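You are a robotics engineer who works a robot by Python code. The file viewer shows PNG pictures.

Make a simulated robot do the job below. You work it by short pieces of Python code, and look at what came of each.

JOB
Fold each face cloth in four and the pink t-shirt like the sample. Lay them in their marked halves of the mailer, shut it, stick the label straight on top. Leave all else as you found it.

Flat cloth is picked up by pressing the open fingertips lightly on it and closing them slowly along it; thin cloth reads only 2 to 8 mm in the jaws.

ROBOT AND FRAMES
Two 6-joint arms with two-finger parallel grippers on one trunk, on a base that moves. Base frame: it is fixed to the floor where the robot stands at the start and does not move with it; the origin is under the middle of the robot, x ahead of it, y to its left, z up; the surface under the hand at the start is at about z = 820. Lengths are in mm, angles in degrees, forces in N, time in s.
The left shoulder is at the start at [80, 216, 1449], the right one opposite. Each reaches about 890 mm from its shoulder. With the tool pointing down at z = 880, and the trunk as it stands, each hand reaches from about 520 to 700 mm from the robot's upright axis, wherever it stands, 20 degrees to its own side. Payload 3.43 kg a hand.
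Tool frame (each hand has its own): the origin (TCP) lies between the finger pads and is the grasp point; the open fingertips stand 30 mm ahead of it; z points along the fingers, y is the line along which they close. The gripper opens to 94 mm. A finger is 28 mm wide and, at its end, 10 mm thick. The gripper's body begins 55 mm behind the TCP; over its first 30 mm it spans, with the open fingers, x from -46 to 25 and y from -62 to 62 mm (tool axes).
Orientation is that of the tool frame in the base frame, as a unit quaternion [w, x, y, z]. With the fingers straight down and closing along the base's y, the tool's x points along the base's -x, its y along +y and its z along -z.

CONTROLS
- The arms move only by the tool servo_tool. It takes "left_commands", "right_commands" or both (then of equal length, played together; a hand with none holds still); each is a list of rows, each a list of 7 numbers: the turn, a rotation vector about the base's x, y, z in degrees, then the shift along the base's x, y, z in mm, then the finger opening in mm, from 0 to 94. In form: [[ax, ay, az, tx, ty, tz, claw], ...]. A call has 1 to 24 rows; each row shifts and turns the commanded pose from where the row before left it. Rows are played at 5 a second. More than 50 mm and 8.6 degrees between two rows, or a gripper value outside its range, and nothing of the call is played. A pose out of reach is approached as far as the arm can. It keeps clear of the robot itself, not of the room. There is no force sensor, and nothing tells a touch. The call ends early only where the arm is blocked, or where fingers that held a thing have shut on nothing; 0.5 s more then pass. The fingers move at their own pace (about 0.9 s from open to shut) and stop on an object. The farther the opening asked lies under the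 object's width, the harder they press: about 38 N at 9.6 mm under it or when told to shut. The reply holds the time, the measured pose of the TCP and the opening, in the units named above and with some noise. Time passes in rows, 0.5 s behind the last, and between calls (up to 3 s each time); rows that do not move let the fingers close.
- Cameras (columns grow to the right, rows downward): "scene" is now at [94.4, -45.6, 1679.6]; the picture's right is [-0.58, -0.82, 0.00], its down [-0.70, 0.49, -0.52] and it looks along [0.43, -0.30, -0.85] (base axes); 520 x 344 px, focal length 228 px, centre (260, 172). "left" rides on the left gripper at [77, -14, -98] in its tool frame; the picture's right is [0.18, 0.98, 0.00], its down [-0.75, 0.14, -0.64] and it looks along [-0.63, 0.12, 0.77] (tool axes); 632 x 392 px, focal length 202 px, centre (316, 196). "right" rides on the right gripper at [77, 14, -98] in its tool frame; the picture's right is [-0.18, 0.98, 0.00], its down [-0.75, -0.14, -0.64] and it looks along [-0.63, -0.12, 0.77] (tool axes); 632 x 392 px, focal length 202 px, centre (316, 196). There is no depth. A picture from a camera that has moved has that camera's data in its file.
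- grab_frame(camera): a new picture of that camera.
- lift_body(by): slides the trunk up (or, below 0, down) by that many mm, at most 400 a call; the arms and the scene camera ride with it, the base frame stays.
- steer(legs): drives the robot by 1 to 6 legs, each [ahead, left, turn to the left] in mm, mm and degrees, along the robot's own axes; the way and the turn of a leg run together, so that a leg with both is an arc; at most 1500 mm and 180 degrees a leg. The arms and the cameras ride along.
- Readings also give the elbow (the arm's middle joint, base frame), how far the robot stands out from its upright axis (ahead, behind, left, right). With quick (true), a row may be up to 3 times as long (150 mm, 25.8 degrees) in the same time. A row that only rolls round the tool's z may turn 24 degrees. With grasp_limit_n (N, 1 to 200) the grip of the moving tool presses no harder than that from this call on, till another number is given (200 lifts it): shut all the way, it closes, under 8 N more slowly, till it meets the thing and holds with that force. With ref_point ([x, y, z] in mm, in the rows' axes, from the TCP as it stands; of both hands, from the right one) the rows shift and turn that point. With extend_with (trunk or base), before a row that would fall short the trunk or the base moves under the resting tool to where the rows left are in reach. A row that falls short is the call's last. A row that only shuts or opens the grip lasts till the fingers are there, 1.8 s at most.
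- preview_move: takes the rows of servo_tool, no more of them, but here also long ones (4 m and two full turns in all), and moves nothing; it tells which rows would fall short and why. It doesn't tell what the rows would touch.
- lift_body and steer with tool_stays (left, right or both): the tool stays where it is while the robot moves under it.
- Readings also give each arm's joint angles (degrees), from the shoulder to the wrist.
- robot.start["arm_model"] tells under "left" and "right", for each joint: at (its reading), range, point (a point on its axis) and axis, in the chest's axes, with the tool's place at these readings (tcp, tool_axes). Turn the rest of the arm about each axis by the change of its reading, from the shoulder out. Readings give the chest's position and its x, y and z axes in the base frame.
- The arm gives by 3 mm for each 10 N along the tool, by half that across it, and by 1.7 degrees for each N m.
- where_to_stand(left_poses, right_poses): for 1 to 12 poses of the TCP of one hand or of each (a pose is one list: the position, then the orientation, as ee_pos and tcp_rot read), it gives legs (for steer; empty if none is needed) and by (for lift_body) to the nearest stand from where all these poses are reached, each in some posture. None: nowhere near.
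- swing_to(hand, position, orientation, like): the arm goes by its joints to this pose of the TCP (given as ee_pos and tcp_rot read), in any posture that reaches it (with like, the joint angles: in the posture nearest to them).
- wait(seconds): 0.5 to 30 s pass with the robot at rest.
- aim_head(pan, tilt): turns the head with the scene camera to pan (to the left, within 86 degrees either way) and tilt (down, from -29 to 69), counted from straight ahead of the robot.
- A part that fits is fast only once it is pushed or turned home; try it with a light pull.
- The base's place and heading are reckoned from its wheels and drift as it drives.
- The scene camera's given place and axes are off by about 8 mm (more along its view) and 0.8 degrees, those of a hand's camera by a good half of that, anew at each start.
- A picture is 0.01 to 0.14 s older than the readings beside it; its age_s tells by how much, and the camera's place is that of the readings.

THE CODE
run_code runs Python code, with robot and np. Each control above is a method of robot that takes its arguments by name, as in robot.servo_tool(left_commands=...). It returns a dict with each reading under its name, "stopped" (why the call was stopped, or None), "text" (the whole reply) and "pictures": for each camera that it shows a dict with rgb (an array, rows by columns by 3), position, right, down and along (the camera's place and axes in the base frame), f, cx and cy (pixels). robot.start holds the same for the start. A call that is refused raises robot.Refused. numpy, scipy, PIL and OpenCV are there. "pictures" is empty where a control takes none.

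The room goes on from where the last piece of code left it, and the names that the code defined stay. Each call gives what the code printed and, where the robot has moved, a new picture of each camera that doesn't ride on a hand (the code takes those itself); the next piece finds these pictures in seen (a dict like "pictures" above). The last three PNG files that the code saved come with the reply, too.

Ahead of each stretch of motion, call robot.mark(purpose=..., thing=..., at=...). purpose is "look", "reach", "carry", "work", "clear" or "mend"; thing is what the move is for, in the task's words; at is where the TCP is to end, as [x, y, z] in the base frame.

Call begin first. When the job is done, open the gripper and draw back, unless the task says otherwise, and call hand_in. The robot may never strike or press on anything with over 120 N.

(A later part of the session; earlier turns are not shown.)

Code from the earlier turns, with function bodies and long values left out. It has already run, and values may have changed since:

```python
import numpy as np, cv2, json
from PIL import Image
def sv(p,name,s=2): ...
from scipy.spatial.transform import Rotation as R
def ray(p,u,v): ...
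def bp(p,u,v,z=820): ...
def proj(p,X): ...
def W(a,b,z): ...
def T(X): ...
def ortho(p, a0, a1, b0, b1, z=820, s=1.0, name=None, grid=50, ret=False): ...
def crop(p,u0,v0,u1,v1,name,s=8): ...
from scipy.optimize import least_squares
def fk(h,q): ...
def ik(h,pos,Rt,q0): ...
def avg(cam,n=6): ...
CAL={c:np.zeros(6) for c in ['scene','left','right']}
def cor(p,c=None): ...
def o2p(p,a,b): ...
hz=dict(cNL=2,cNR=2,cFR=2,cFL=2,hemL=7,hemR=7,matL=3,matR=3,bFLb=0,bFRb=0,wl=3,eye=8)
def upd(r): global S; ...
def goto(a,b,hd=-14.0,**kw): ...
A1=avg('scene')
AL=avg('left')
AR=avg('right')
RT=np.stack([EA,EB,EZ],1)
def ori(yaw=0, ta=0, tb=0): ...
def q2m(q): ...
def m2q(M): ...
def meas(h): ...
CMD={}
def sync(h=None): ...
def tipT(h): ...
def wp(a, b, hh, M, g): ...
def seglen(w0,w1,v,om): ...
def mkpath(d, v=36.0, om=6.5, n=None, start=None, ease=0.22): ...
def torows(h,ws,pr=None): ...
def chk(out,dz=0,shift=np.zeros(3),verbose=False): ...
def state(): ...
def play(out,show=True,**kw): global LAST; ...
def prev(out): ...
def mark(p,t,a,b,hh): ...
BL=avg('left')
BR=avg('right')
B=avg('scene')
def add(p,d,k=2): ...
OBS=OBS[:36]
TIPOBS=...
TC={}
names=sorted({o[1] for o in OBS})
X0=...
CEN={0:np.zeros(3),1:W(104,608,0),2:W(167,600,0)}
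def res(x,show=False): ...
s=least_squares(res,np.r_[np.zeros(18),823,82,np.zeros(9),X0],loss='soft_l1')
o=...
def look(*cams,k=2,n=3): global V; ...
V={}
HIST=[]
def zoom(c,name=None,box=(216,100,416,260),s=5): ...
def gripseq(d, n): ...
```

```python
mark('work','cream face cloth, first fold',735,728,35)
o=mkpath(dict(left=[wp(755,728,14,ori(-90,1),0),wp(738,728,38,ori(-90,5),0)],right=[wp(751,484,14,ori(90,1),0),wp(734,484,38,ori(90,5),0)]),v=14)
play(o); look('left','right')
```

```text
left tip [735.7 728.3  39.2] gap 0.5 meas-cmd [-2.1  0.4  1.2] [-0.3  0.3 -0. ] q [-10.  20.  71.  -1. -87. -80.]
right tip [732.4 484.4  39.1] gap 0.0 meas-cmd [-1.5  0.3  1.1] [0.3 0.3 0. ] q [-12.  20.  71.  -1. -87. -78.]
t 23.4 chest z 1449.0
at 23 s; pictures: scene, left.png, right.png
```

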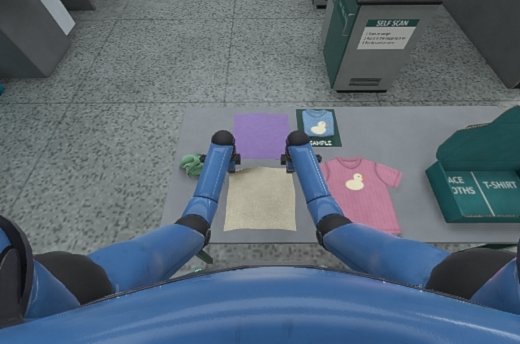

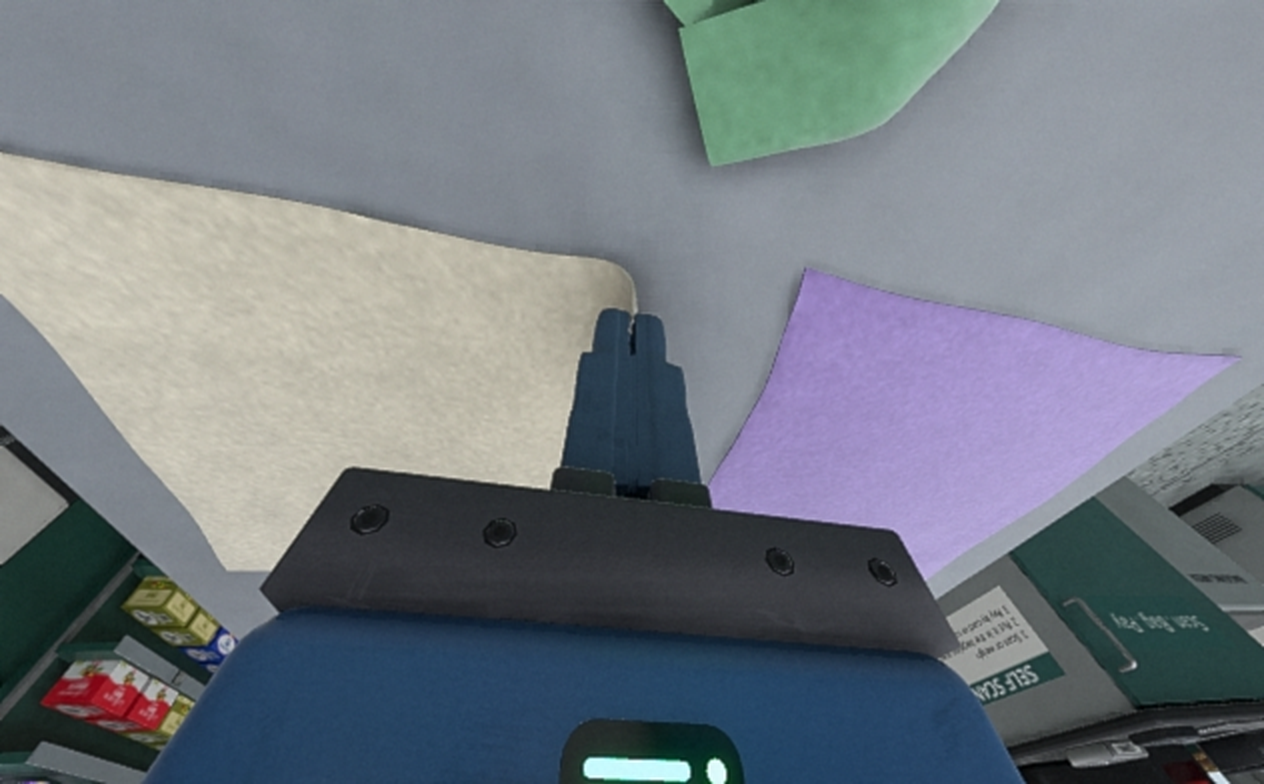

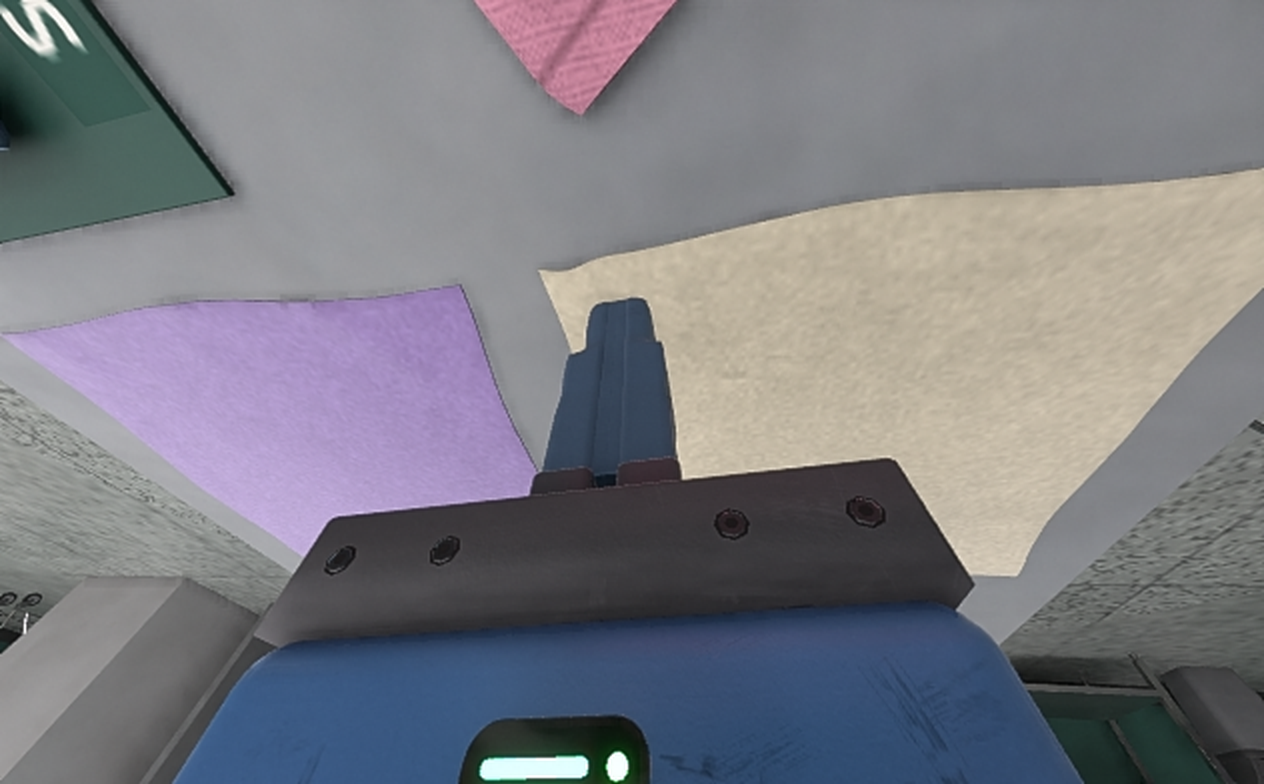

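```python
def strip(ps,a0,a1,b0,b1,name,z=821.3,s=6,grid=10,enh=True):
    ims=[]
    for p in ps:
        im=np.array(ortho(cor(p),a0,a1,b0,b1,z=z,s=s,grid=grid))
        ims.append(im)
    Image.fromarray(np.hstack(ims)).save(name)
print(len(HIST))
def hp(p):
    q=dict(p); g=cv2.cvtColor(p['rgb'],cv2.COLOR_RGB2GRAY).astype(np.float32); g=np.clip((cv2.GaussianBlur(g,(0,0),.7)-cv2.GaussianBlur(g,(0,0),5))*14+128,0,255).astype(np.uint8); q['rgb']=np.dstack([g]*3); return q
strip([hp(BR),hp(HIST[1]),hp(HIST[3]),hp(HIST[5])],640,790,450,530,'a.png',s=4.8,grid=20)
strip([hp(BL),hp(HIST[0]),hp(HIST[2]),hp(HIST[4])],640,790,680,760,'b.png',s=4.8,grid=20)
look('scene'); ortho(cor(V['scene']),440,850,400,800,z=821,s=2.5,name='o1.png')
```

```text
6
at 23 s; pictures: b.png, scene.png, o1.png
```

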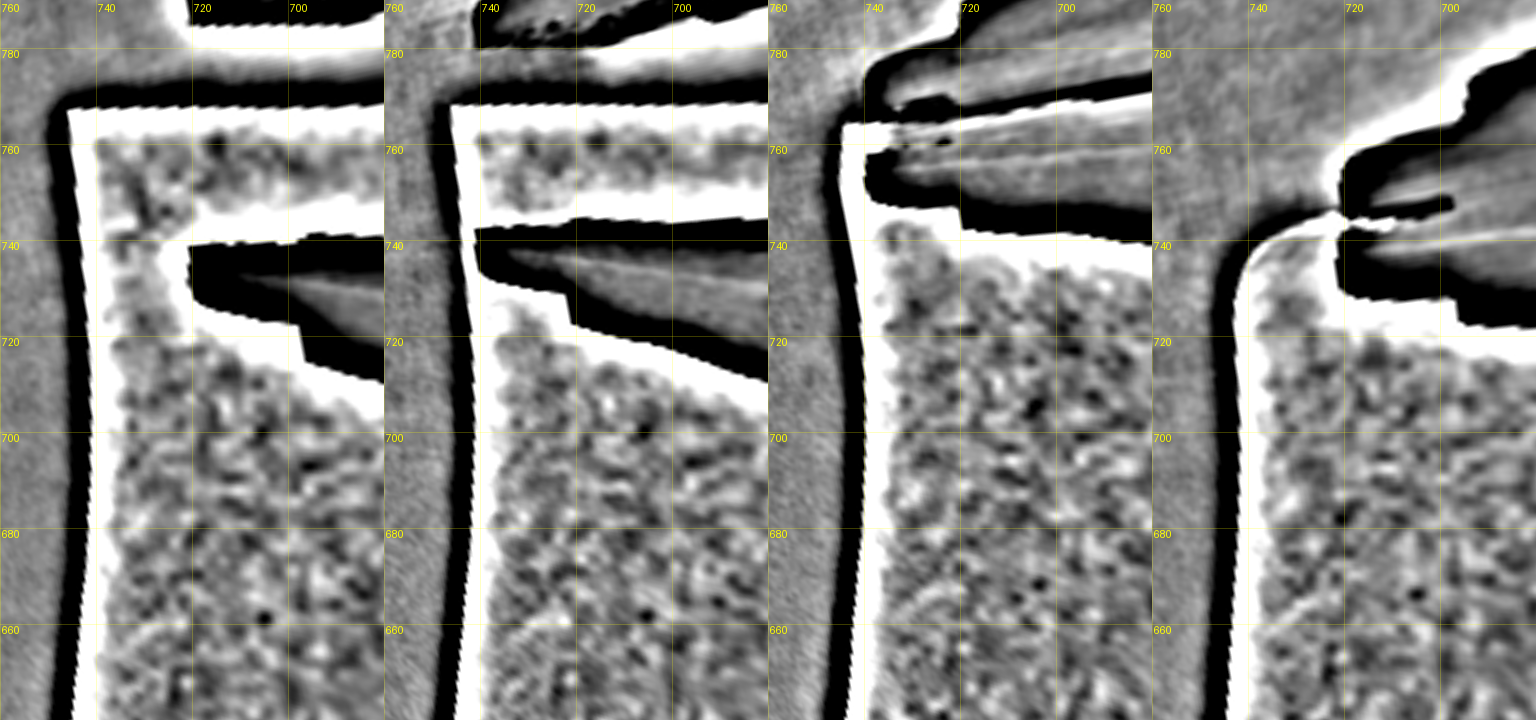

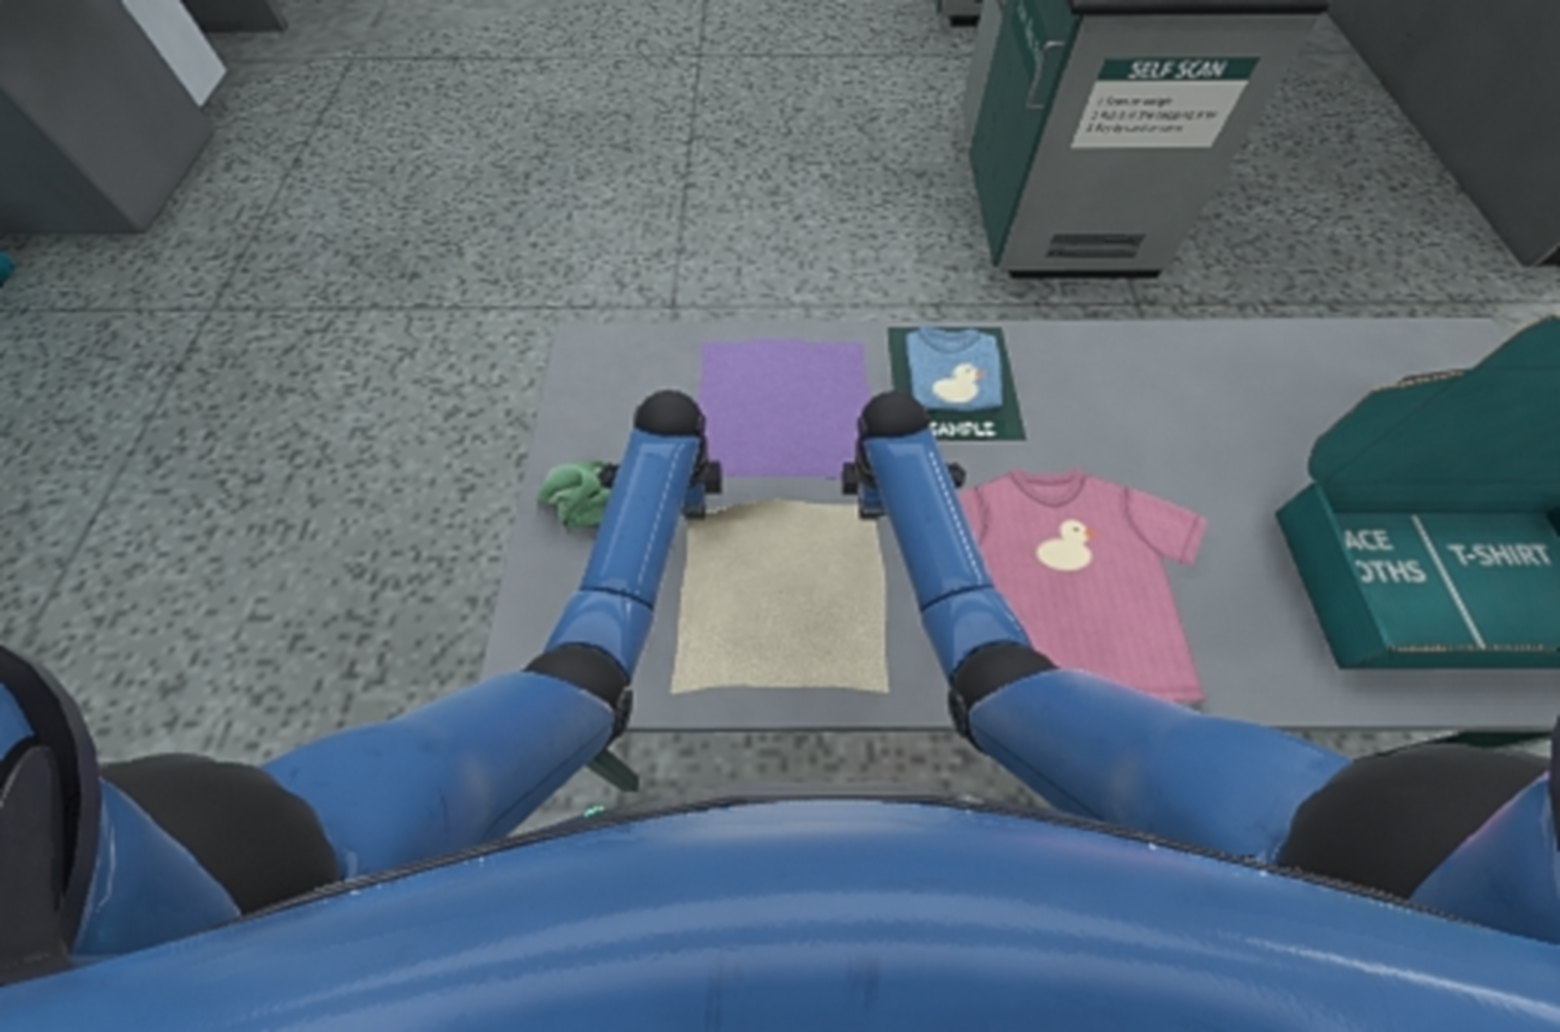

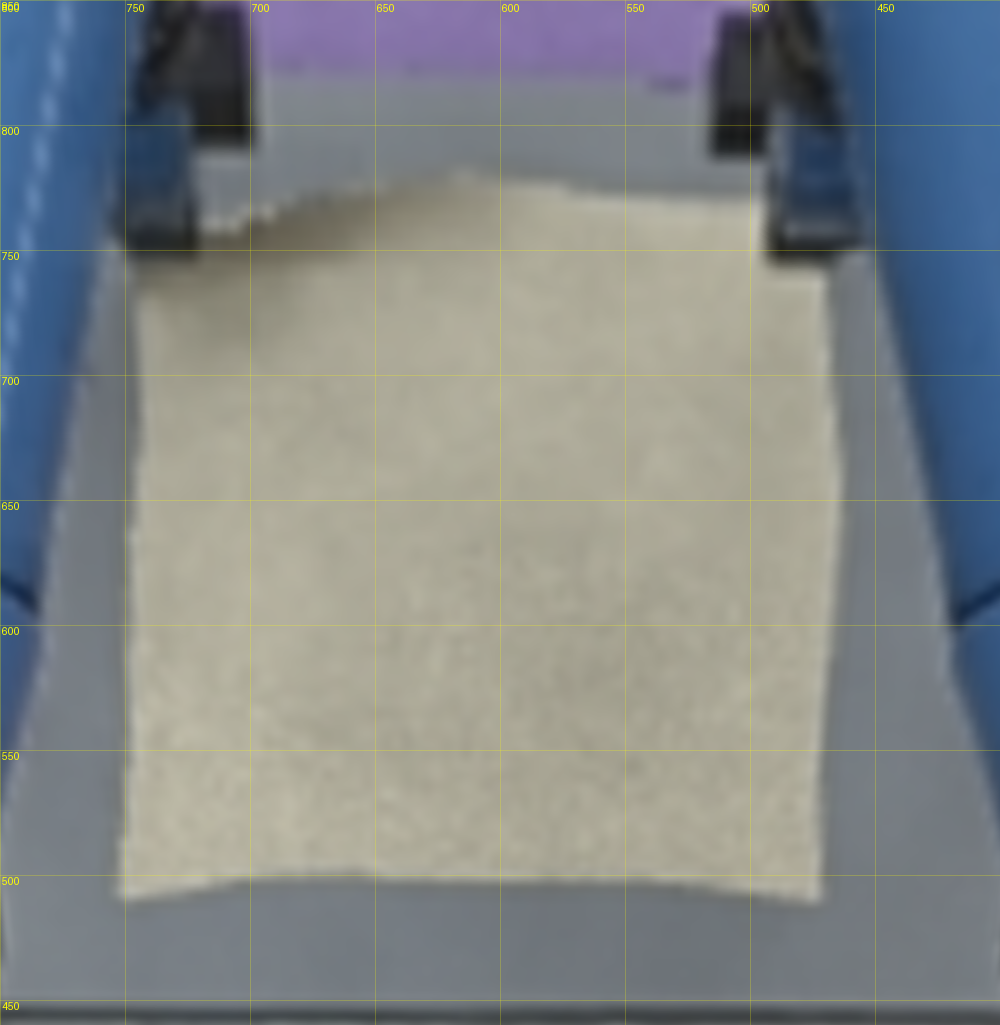

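```python
print(T(bp(cor(HIST[5]),538/2,270/2,821.3)).round(1))
mark('mend','cream face cloth, far right corner',764,487,0)
o=mkpath(dict(right=[wp(758,487,20,ori(90,-2),38),wp(763,487,7,ori(90,-4),40),wp(763,487,-0.8,ori(90,-4),40)]),v=[16,10,5])
play(o); zoom('right','r0.png')
play(gripseq(dict(right=((-5,0,0),20)),3)); zoom('right','r1.png')
```

```text
[771.9 472.2 821.3]
left tip [734.7 728.3  39.7] gap 0.5 meas-cmd [-3.3  0.5  1.7] [-0.3  0.1 -0. ] q [-10.  20.  71.  -1. -87. -80.]
right tip [761.  487.2   2.8] gap 38.6 meas-cmd [-2.   0.2  3.6] [ 0.1  0.  -0.1] q [-11.  38.  35.   1. -77. -79.]
t 25.0 chest z 1449.0
left tip [736.2 728.5  39.4] gap 0.5 meas-cmd [-1.9  0.6  1.4] [-0.3 -0.2  0. ] q [-10.  20.  72.  -1. -86. -80.]
right tip [758.1 487.3   2.2] gap 20.2 meas-cmd [0.1 0.3 3. ] [ 0.  -0.1 -0.1] q [-11.  36.  38.   1. -78. -79.]
t 26.1 chest z 1449.0
at 26 s; pictures: scene, r0.png, r1.png
```

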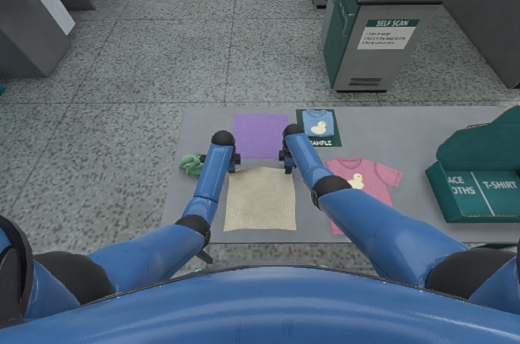

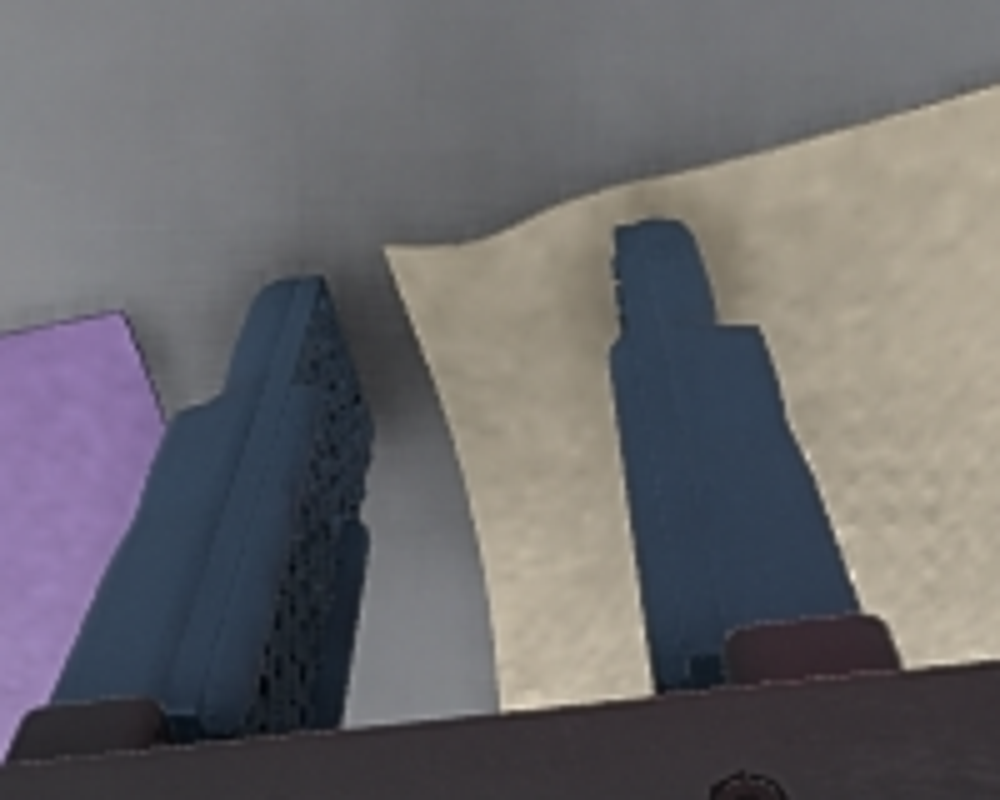

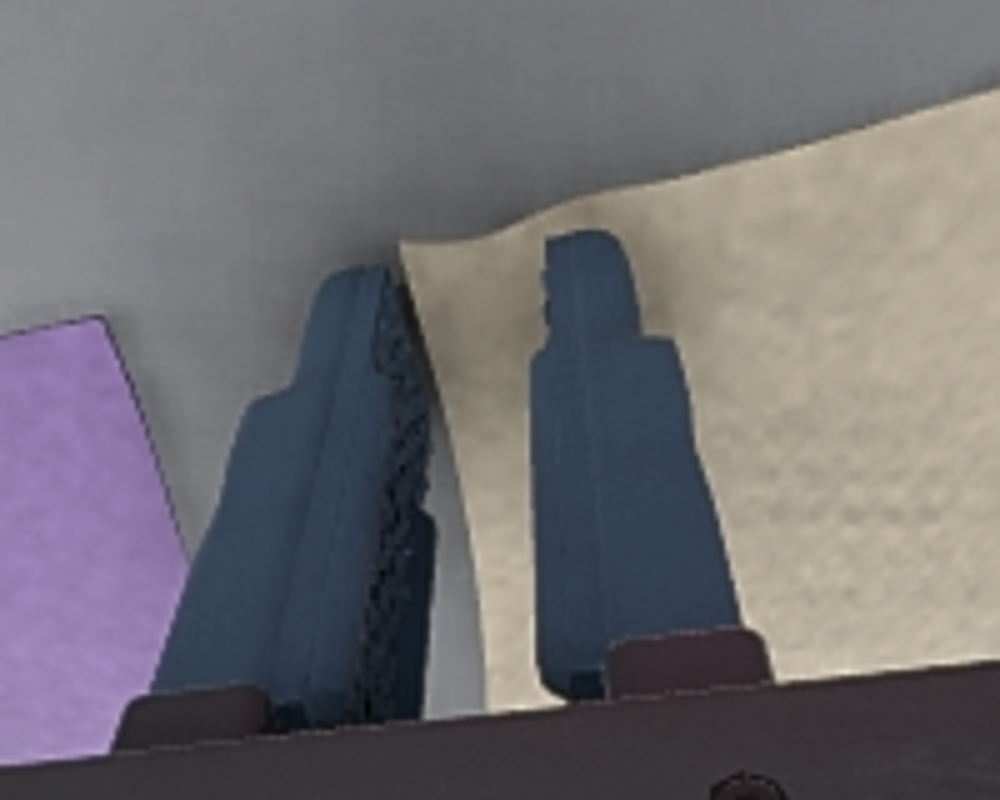

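```python
play(gripseq(dict(right=((-7,0,0.5),0)),4)); zoom('right','r1.png')
```

```text
left tip [736.  728.5  39.2] gap 0.5 meas-cmd [-2.1  0.6  1.2] [-0.3 -0.2  0. ] q [-10.  20.  72.  -1. -86. -80.]
right tip [749.8 487.9   2.3] gap 1.4 meas-cmd [-1.3  0.9  2.6] [ 0.  -0.2 -0.2] q [-11.  34.  43.   1. -80. -79.]
t 27.2 chest z 1449.0
at 27 s; pictures: scene, r1.png
```

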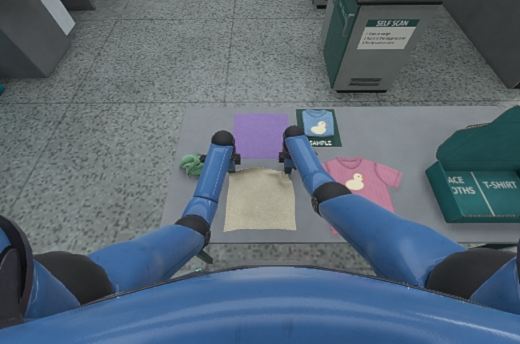

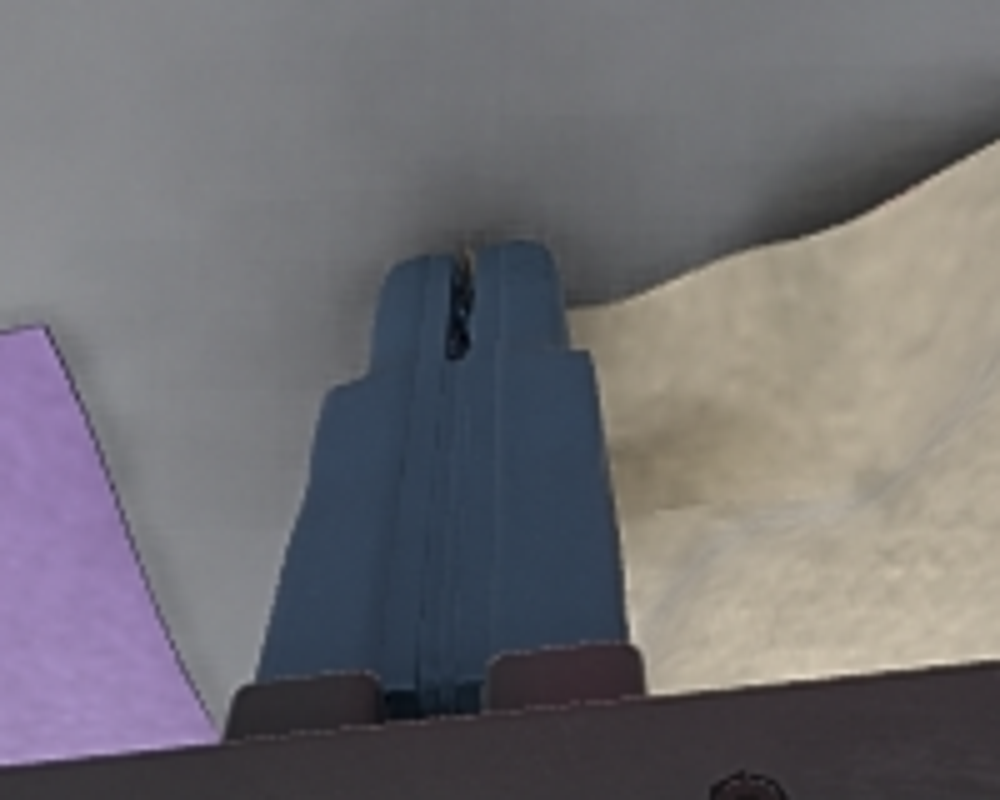

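```python
mark('work','cream face cloth, first fold',730,487,42)
o=mkpath(dict(right=[wp(745,487,14,ori(90,-1),0),wp(732,487,38,ori(90,5),0)]),v=14)
play(o); look('right','scene'); ortho(cor(V['scene']),440,850,400,800,z=821,s=2.5,name='scene.png')
```

```text
left tip [736.2 728.5  39.2] gap 0.5 meas-cmd [-1.9  0.6  1.2] [-0.3 -0.2  0. ] q [-10.  20.  72.  -1. -86. -80.]
right tip [730.3 487.3  39.1] gap 1.4 meas-cmd [-1.6  0.2  1.1] [0.1 0.1 0. ] q [-13.  20.  72.  -1. -87. -78.]
t 28.7 chest z 1449.0
at 29 s; pictures: scene, right.png, scene.png
```

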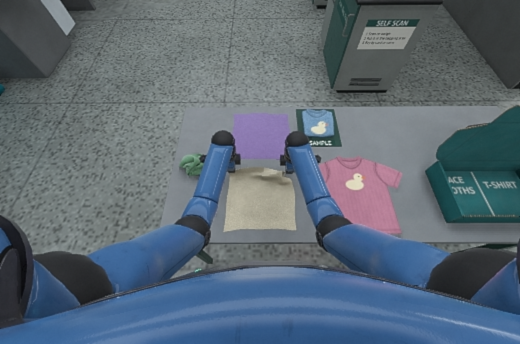

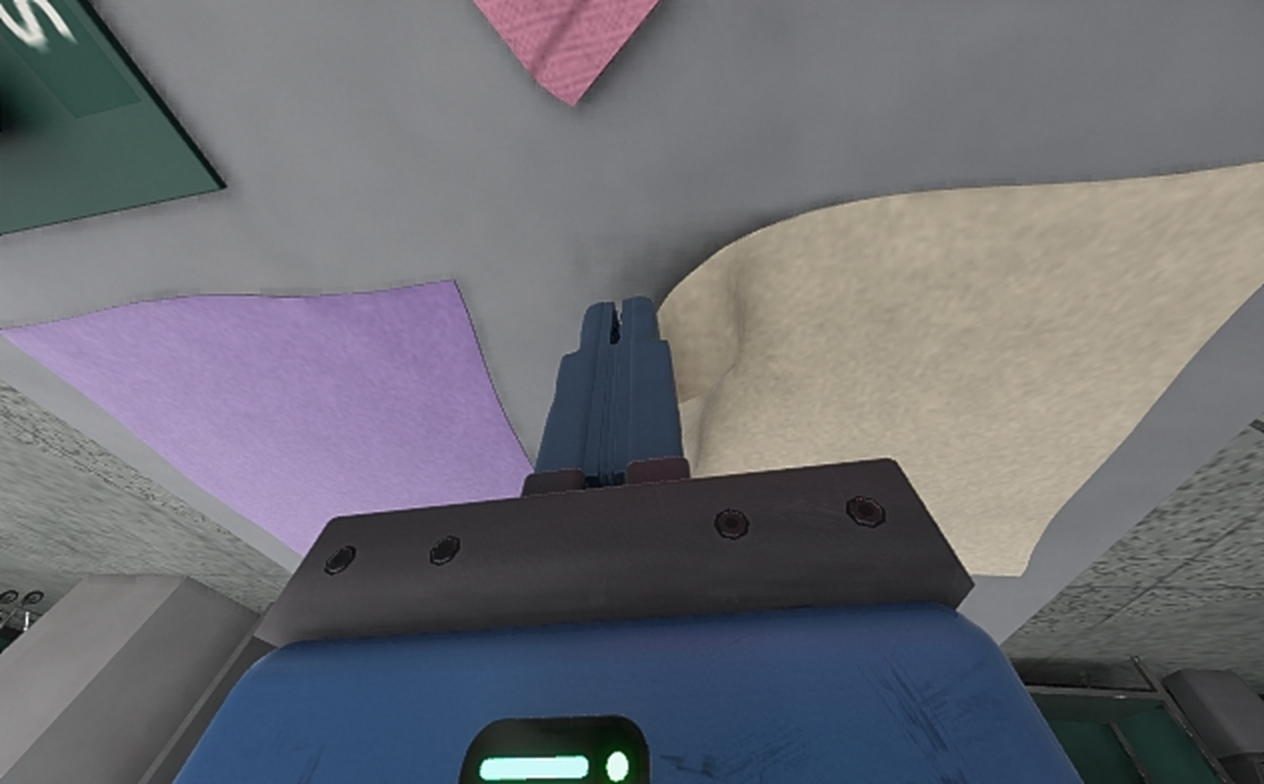

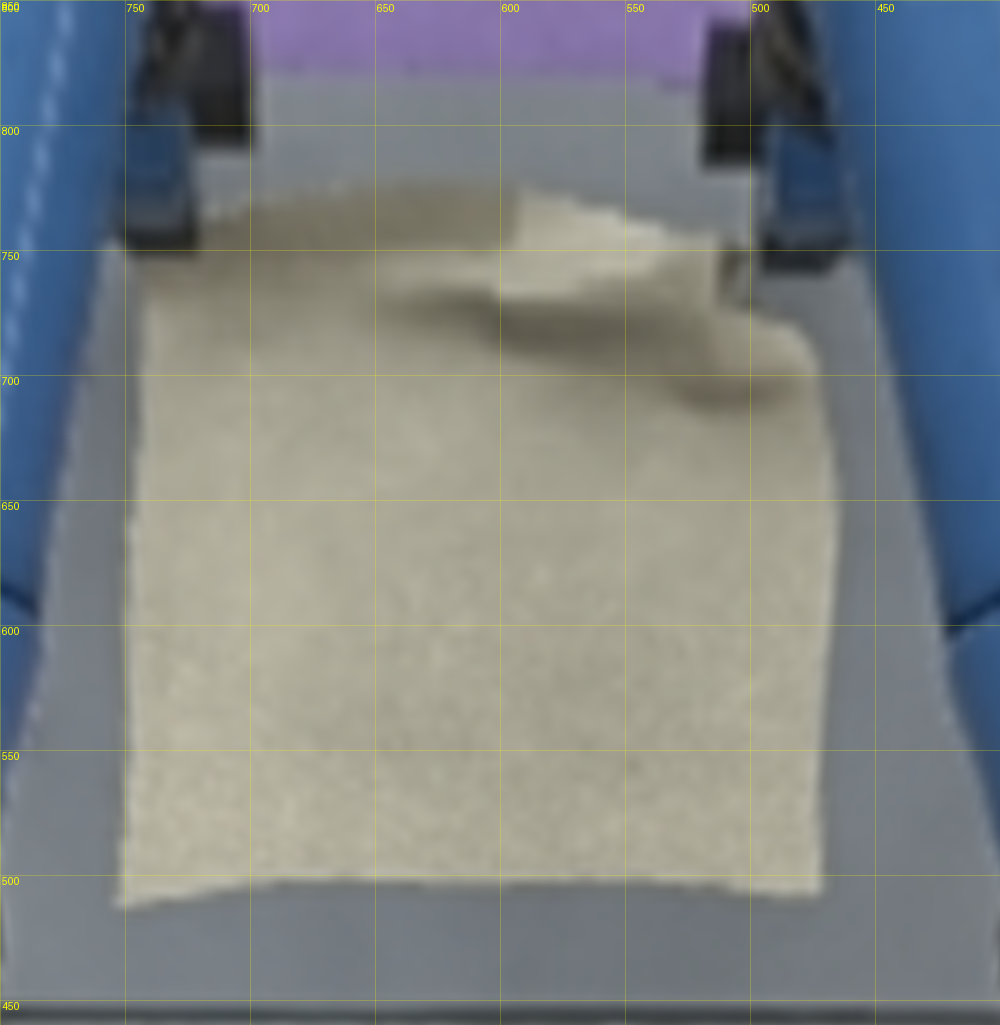

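```python
mark('work','cream face cloth, first fold',600,728,105)
o=mkpath(dict(left=[wp(690,728,90,ori(-90,13),0),wp(630,729,112,ori(-90,22),0),wp(590,731,100,ori(-90,28),0)],right=[wp(686,483,88,ori(90,13),0),wp(628,481,108,ori(90,22),0),wp(590,481,98,ori(90,28),0)]),v=22)
if chk(o): play(o)
look('left','right','scene'); ortho(cor(V['scene']),440,850,400,800,z=821,s=2.5,name='scene.png')
```

```text
left rows 10 err 0.0 [] min [-20. -17.  75.  -9. -92. -79.] max [-11.  19. 120.  -1. -77. -70.] step [2. 5. 8. 1. 5. 2.]
right rows 10 err 0.0 [] min [-23. -16.  75. -11. -92. -77.] max [-13.  18. 119.  -1. -77. -67.] step [2. 4. 8. 2. 4. 2.]
left tip [588.  731.  101.3] gap 0.5 meas-cmd [-2.   0.1  1.3] [-0.1 -0.1 -0.2] q [-20. -17. 120.  -9. -77. -71.]
right tip [588.8 481.8  99.8] gap 1.4 meas-cmd [-1.3  0.7  1.8] [ 0.2 -0.1 -0. ] q [-23. -16. 119. -11. -77. -67.]
t 31.2 chest z 1449.0
at 32 s; pictures: scene, left.png, right.png, scene.png
```

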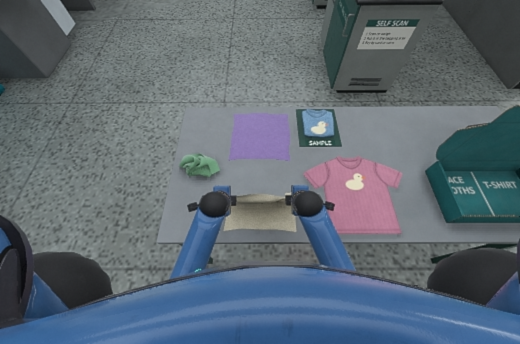

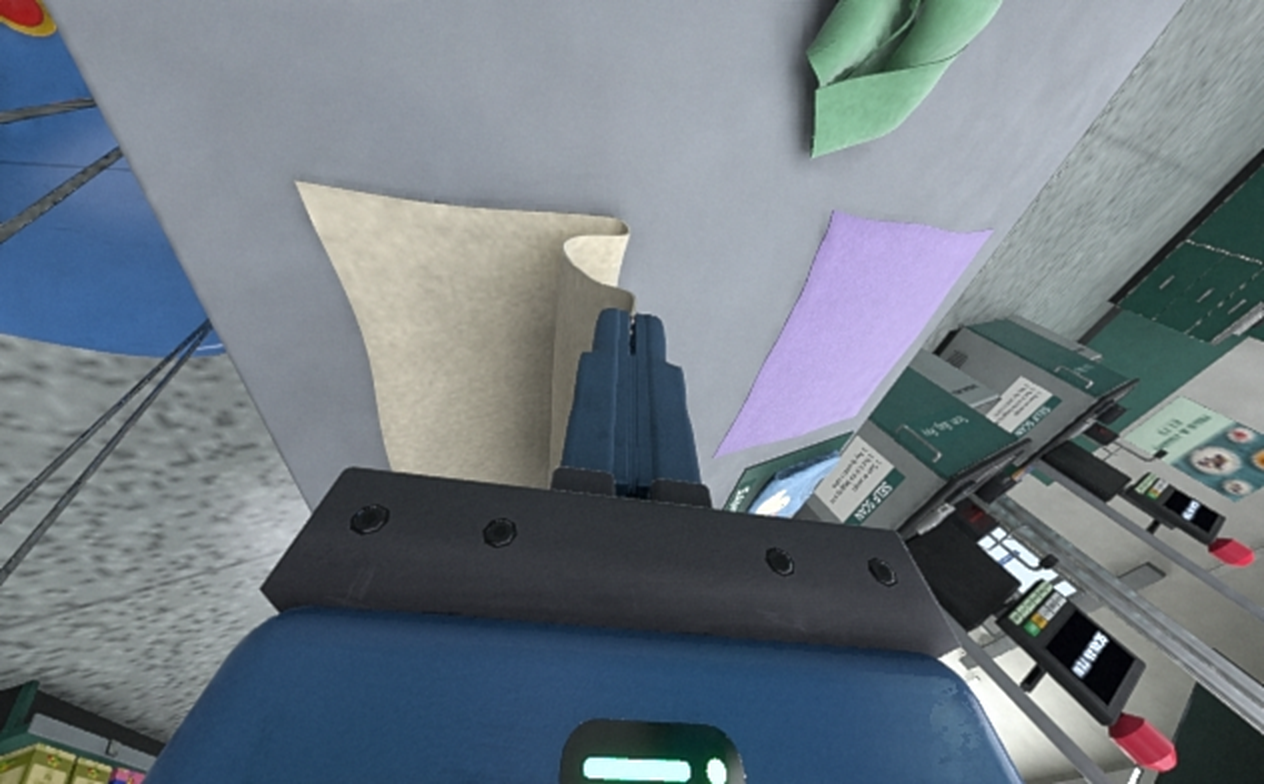

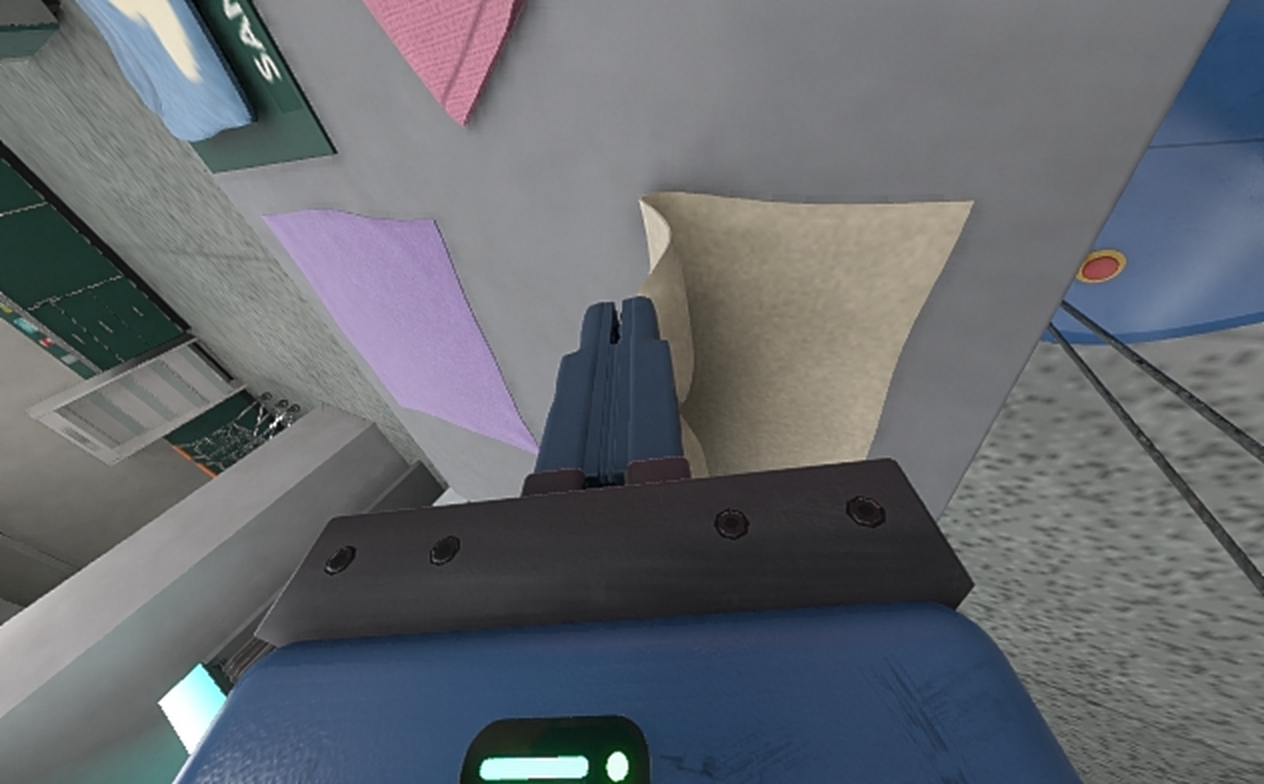

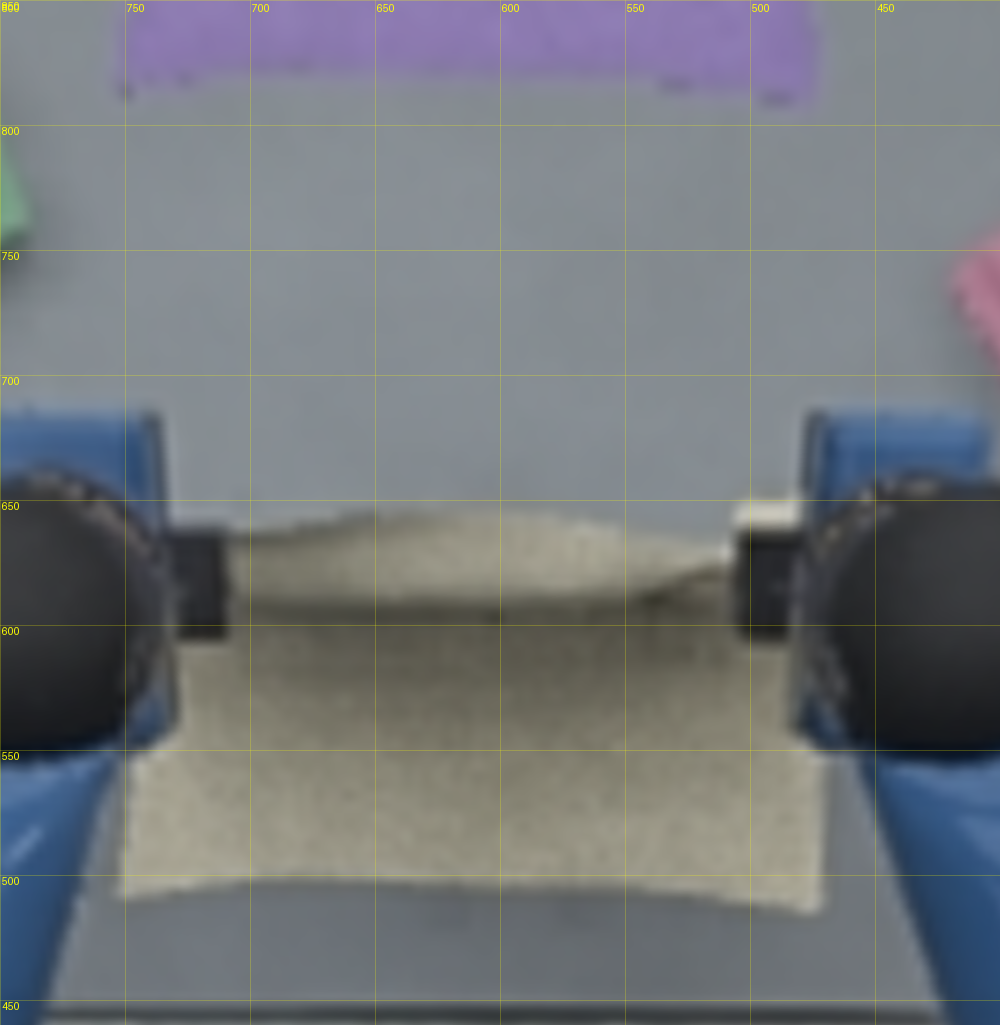

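```python
mark('work','cream face cloth, first fold',497,735,16)
o=mkpath(dict(left=[wp(540,733,62,ori(-90,34),0),wp(499,735,20,ori(-90,40),0)],right=[wp(540,483,62,ori(90,34),0),wp(499,484,20,ori(90,40),0)]),v=18)
prev(o)
if chk(o): play(o)
look('left','right','scene'); ortho(cor(V['scene']),440,850,400,800,z=825,s=2.5,name='scene.png')
```

```text
every row is in reach
left rows 9 err 0.0 [] min [-38. -34. 111. -32. -75. -69.] max [-20. -18. 120. -10. -48. -37.] step [3. 3. 2. 4. 4. 6.]
right rows 9 err 0.0 [] min [-44. -32. 110. -34. -75. -66.] max [-23. -17. 119. -11. -53. -31.] step [4. 3. 2. 4. 4. 7.]
left tip [497.3 734.9  21.8] gap 0.5 meas-cmd [-1.7  0.1  1.8] [-0.3  0.2 -0.4] q [-37. -34. 112. -31. -48. -38.]
right tip [497.2 484.4  20.7] gap 1.4 meas-cmd [-1.7  0.4  0.8] [-0.   0.2 -0.1] q [-45. -32. 110. -34. -53. -30.]
t 33.9 chest z 1449.0
at 34 s; pictures: scene, left.png, right.png, scene.png
```

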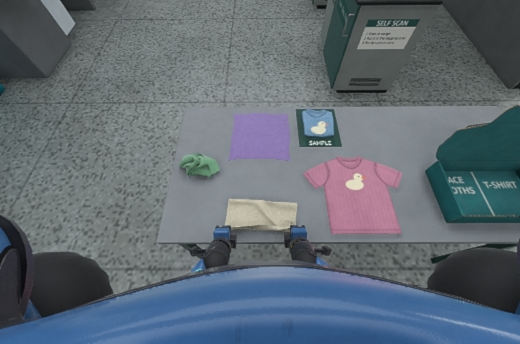

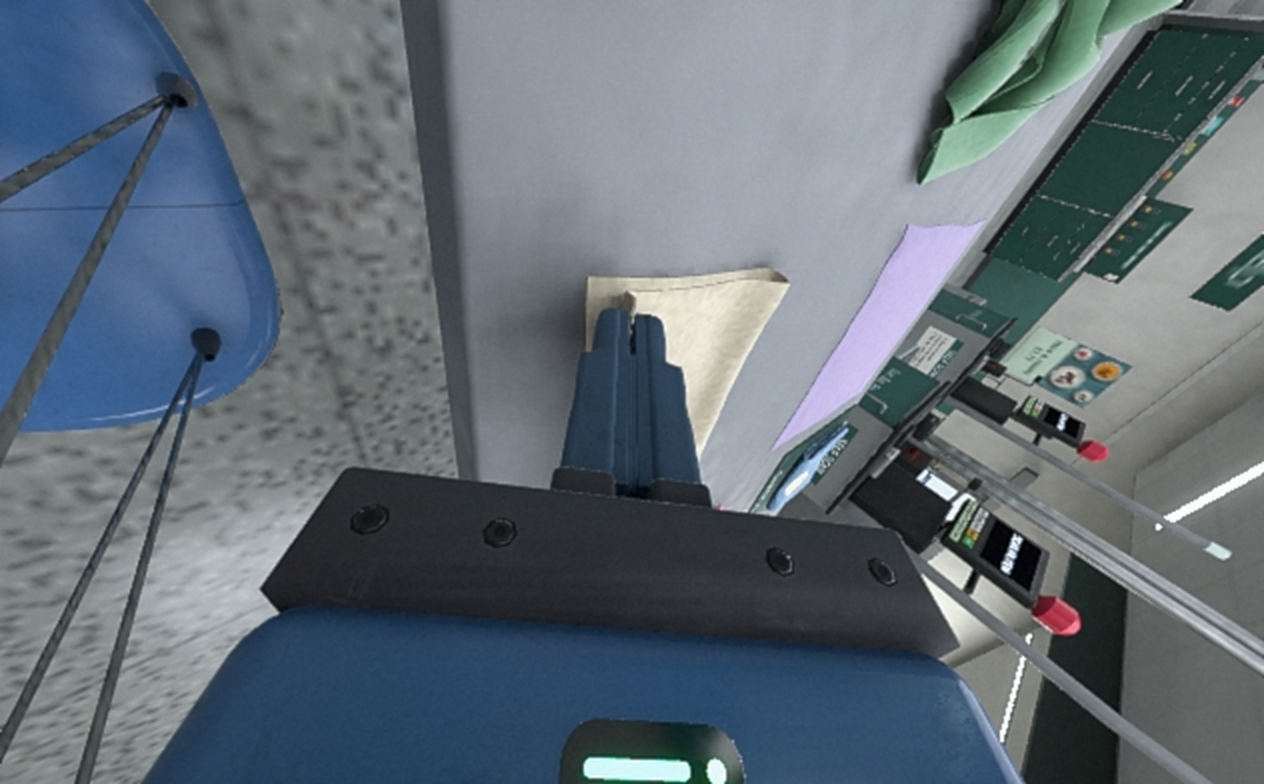

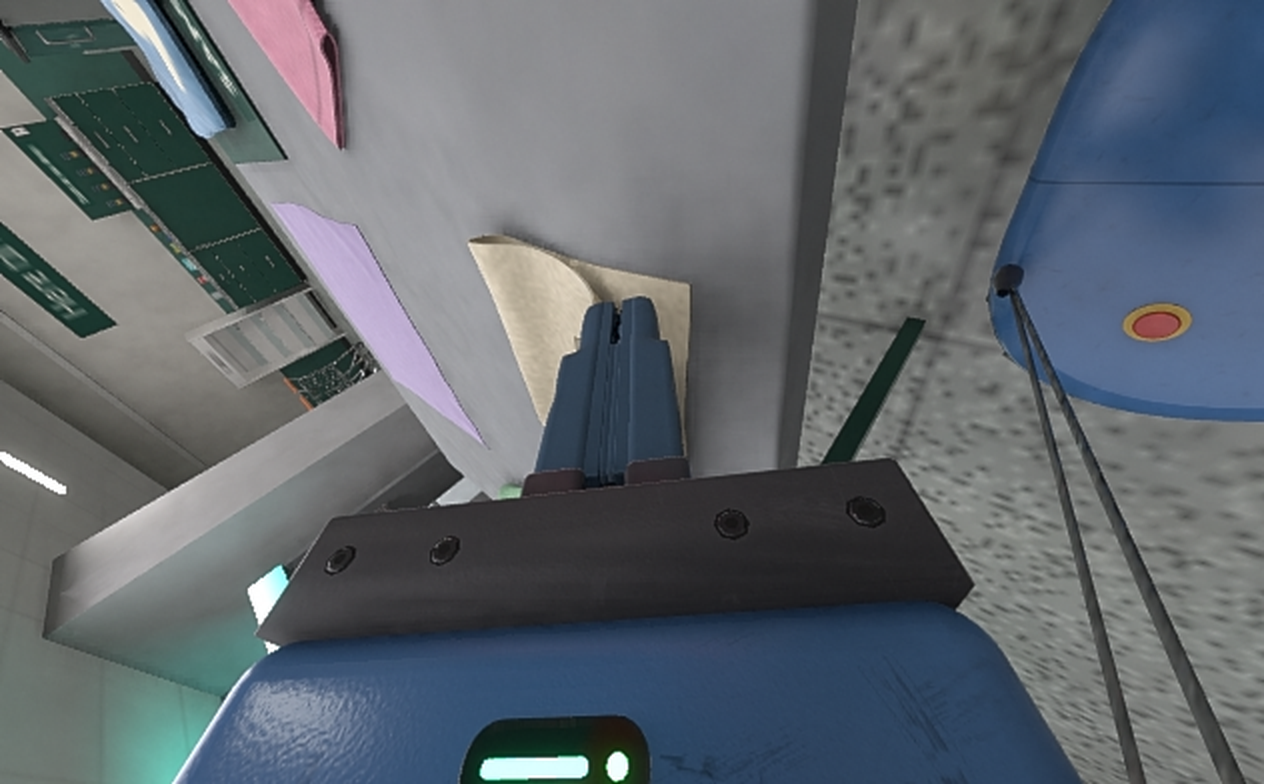

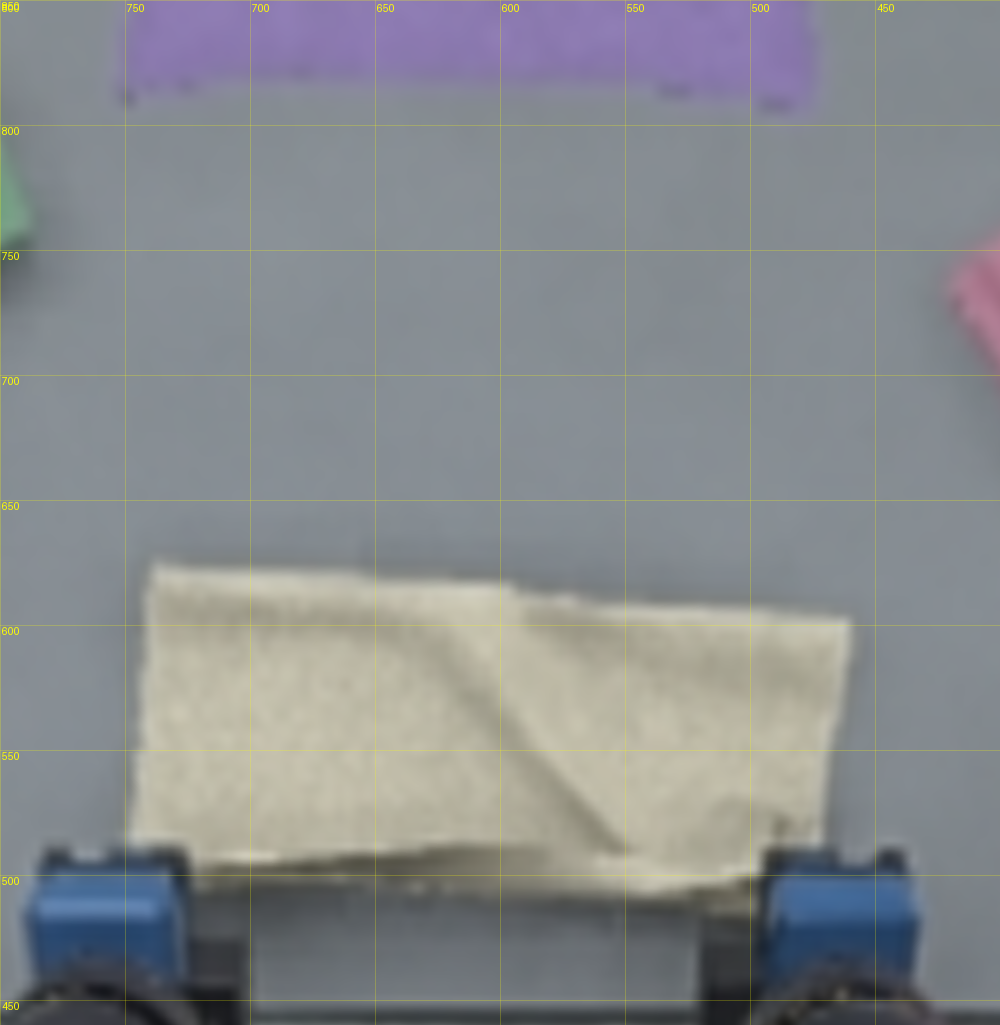

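```python
zoom('right','r1.png',box=(216,100,376,240),s=7); zoom('left','l1.png',box=(256,110,416,250),s=7)
V['scene']=avg('scene',8); crop(V['scene'],215,185,315,250,'scene.png',12)
```

```text
at 34 s; pictures: r1.png, l1.png, scene.png
```

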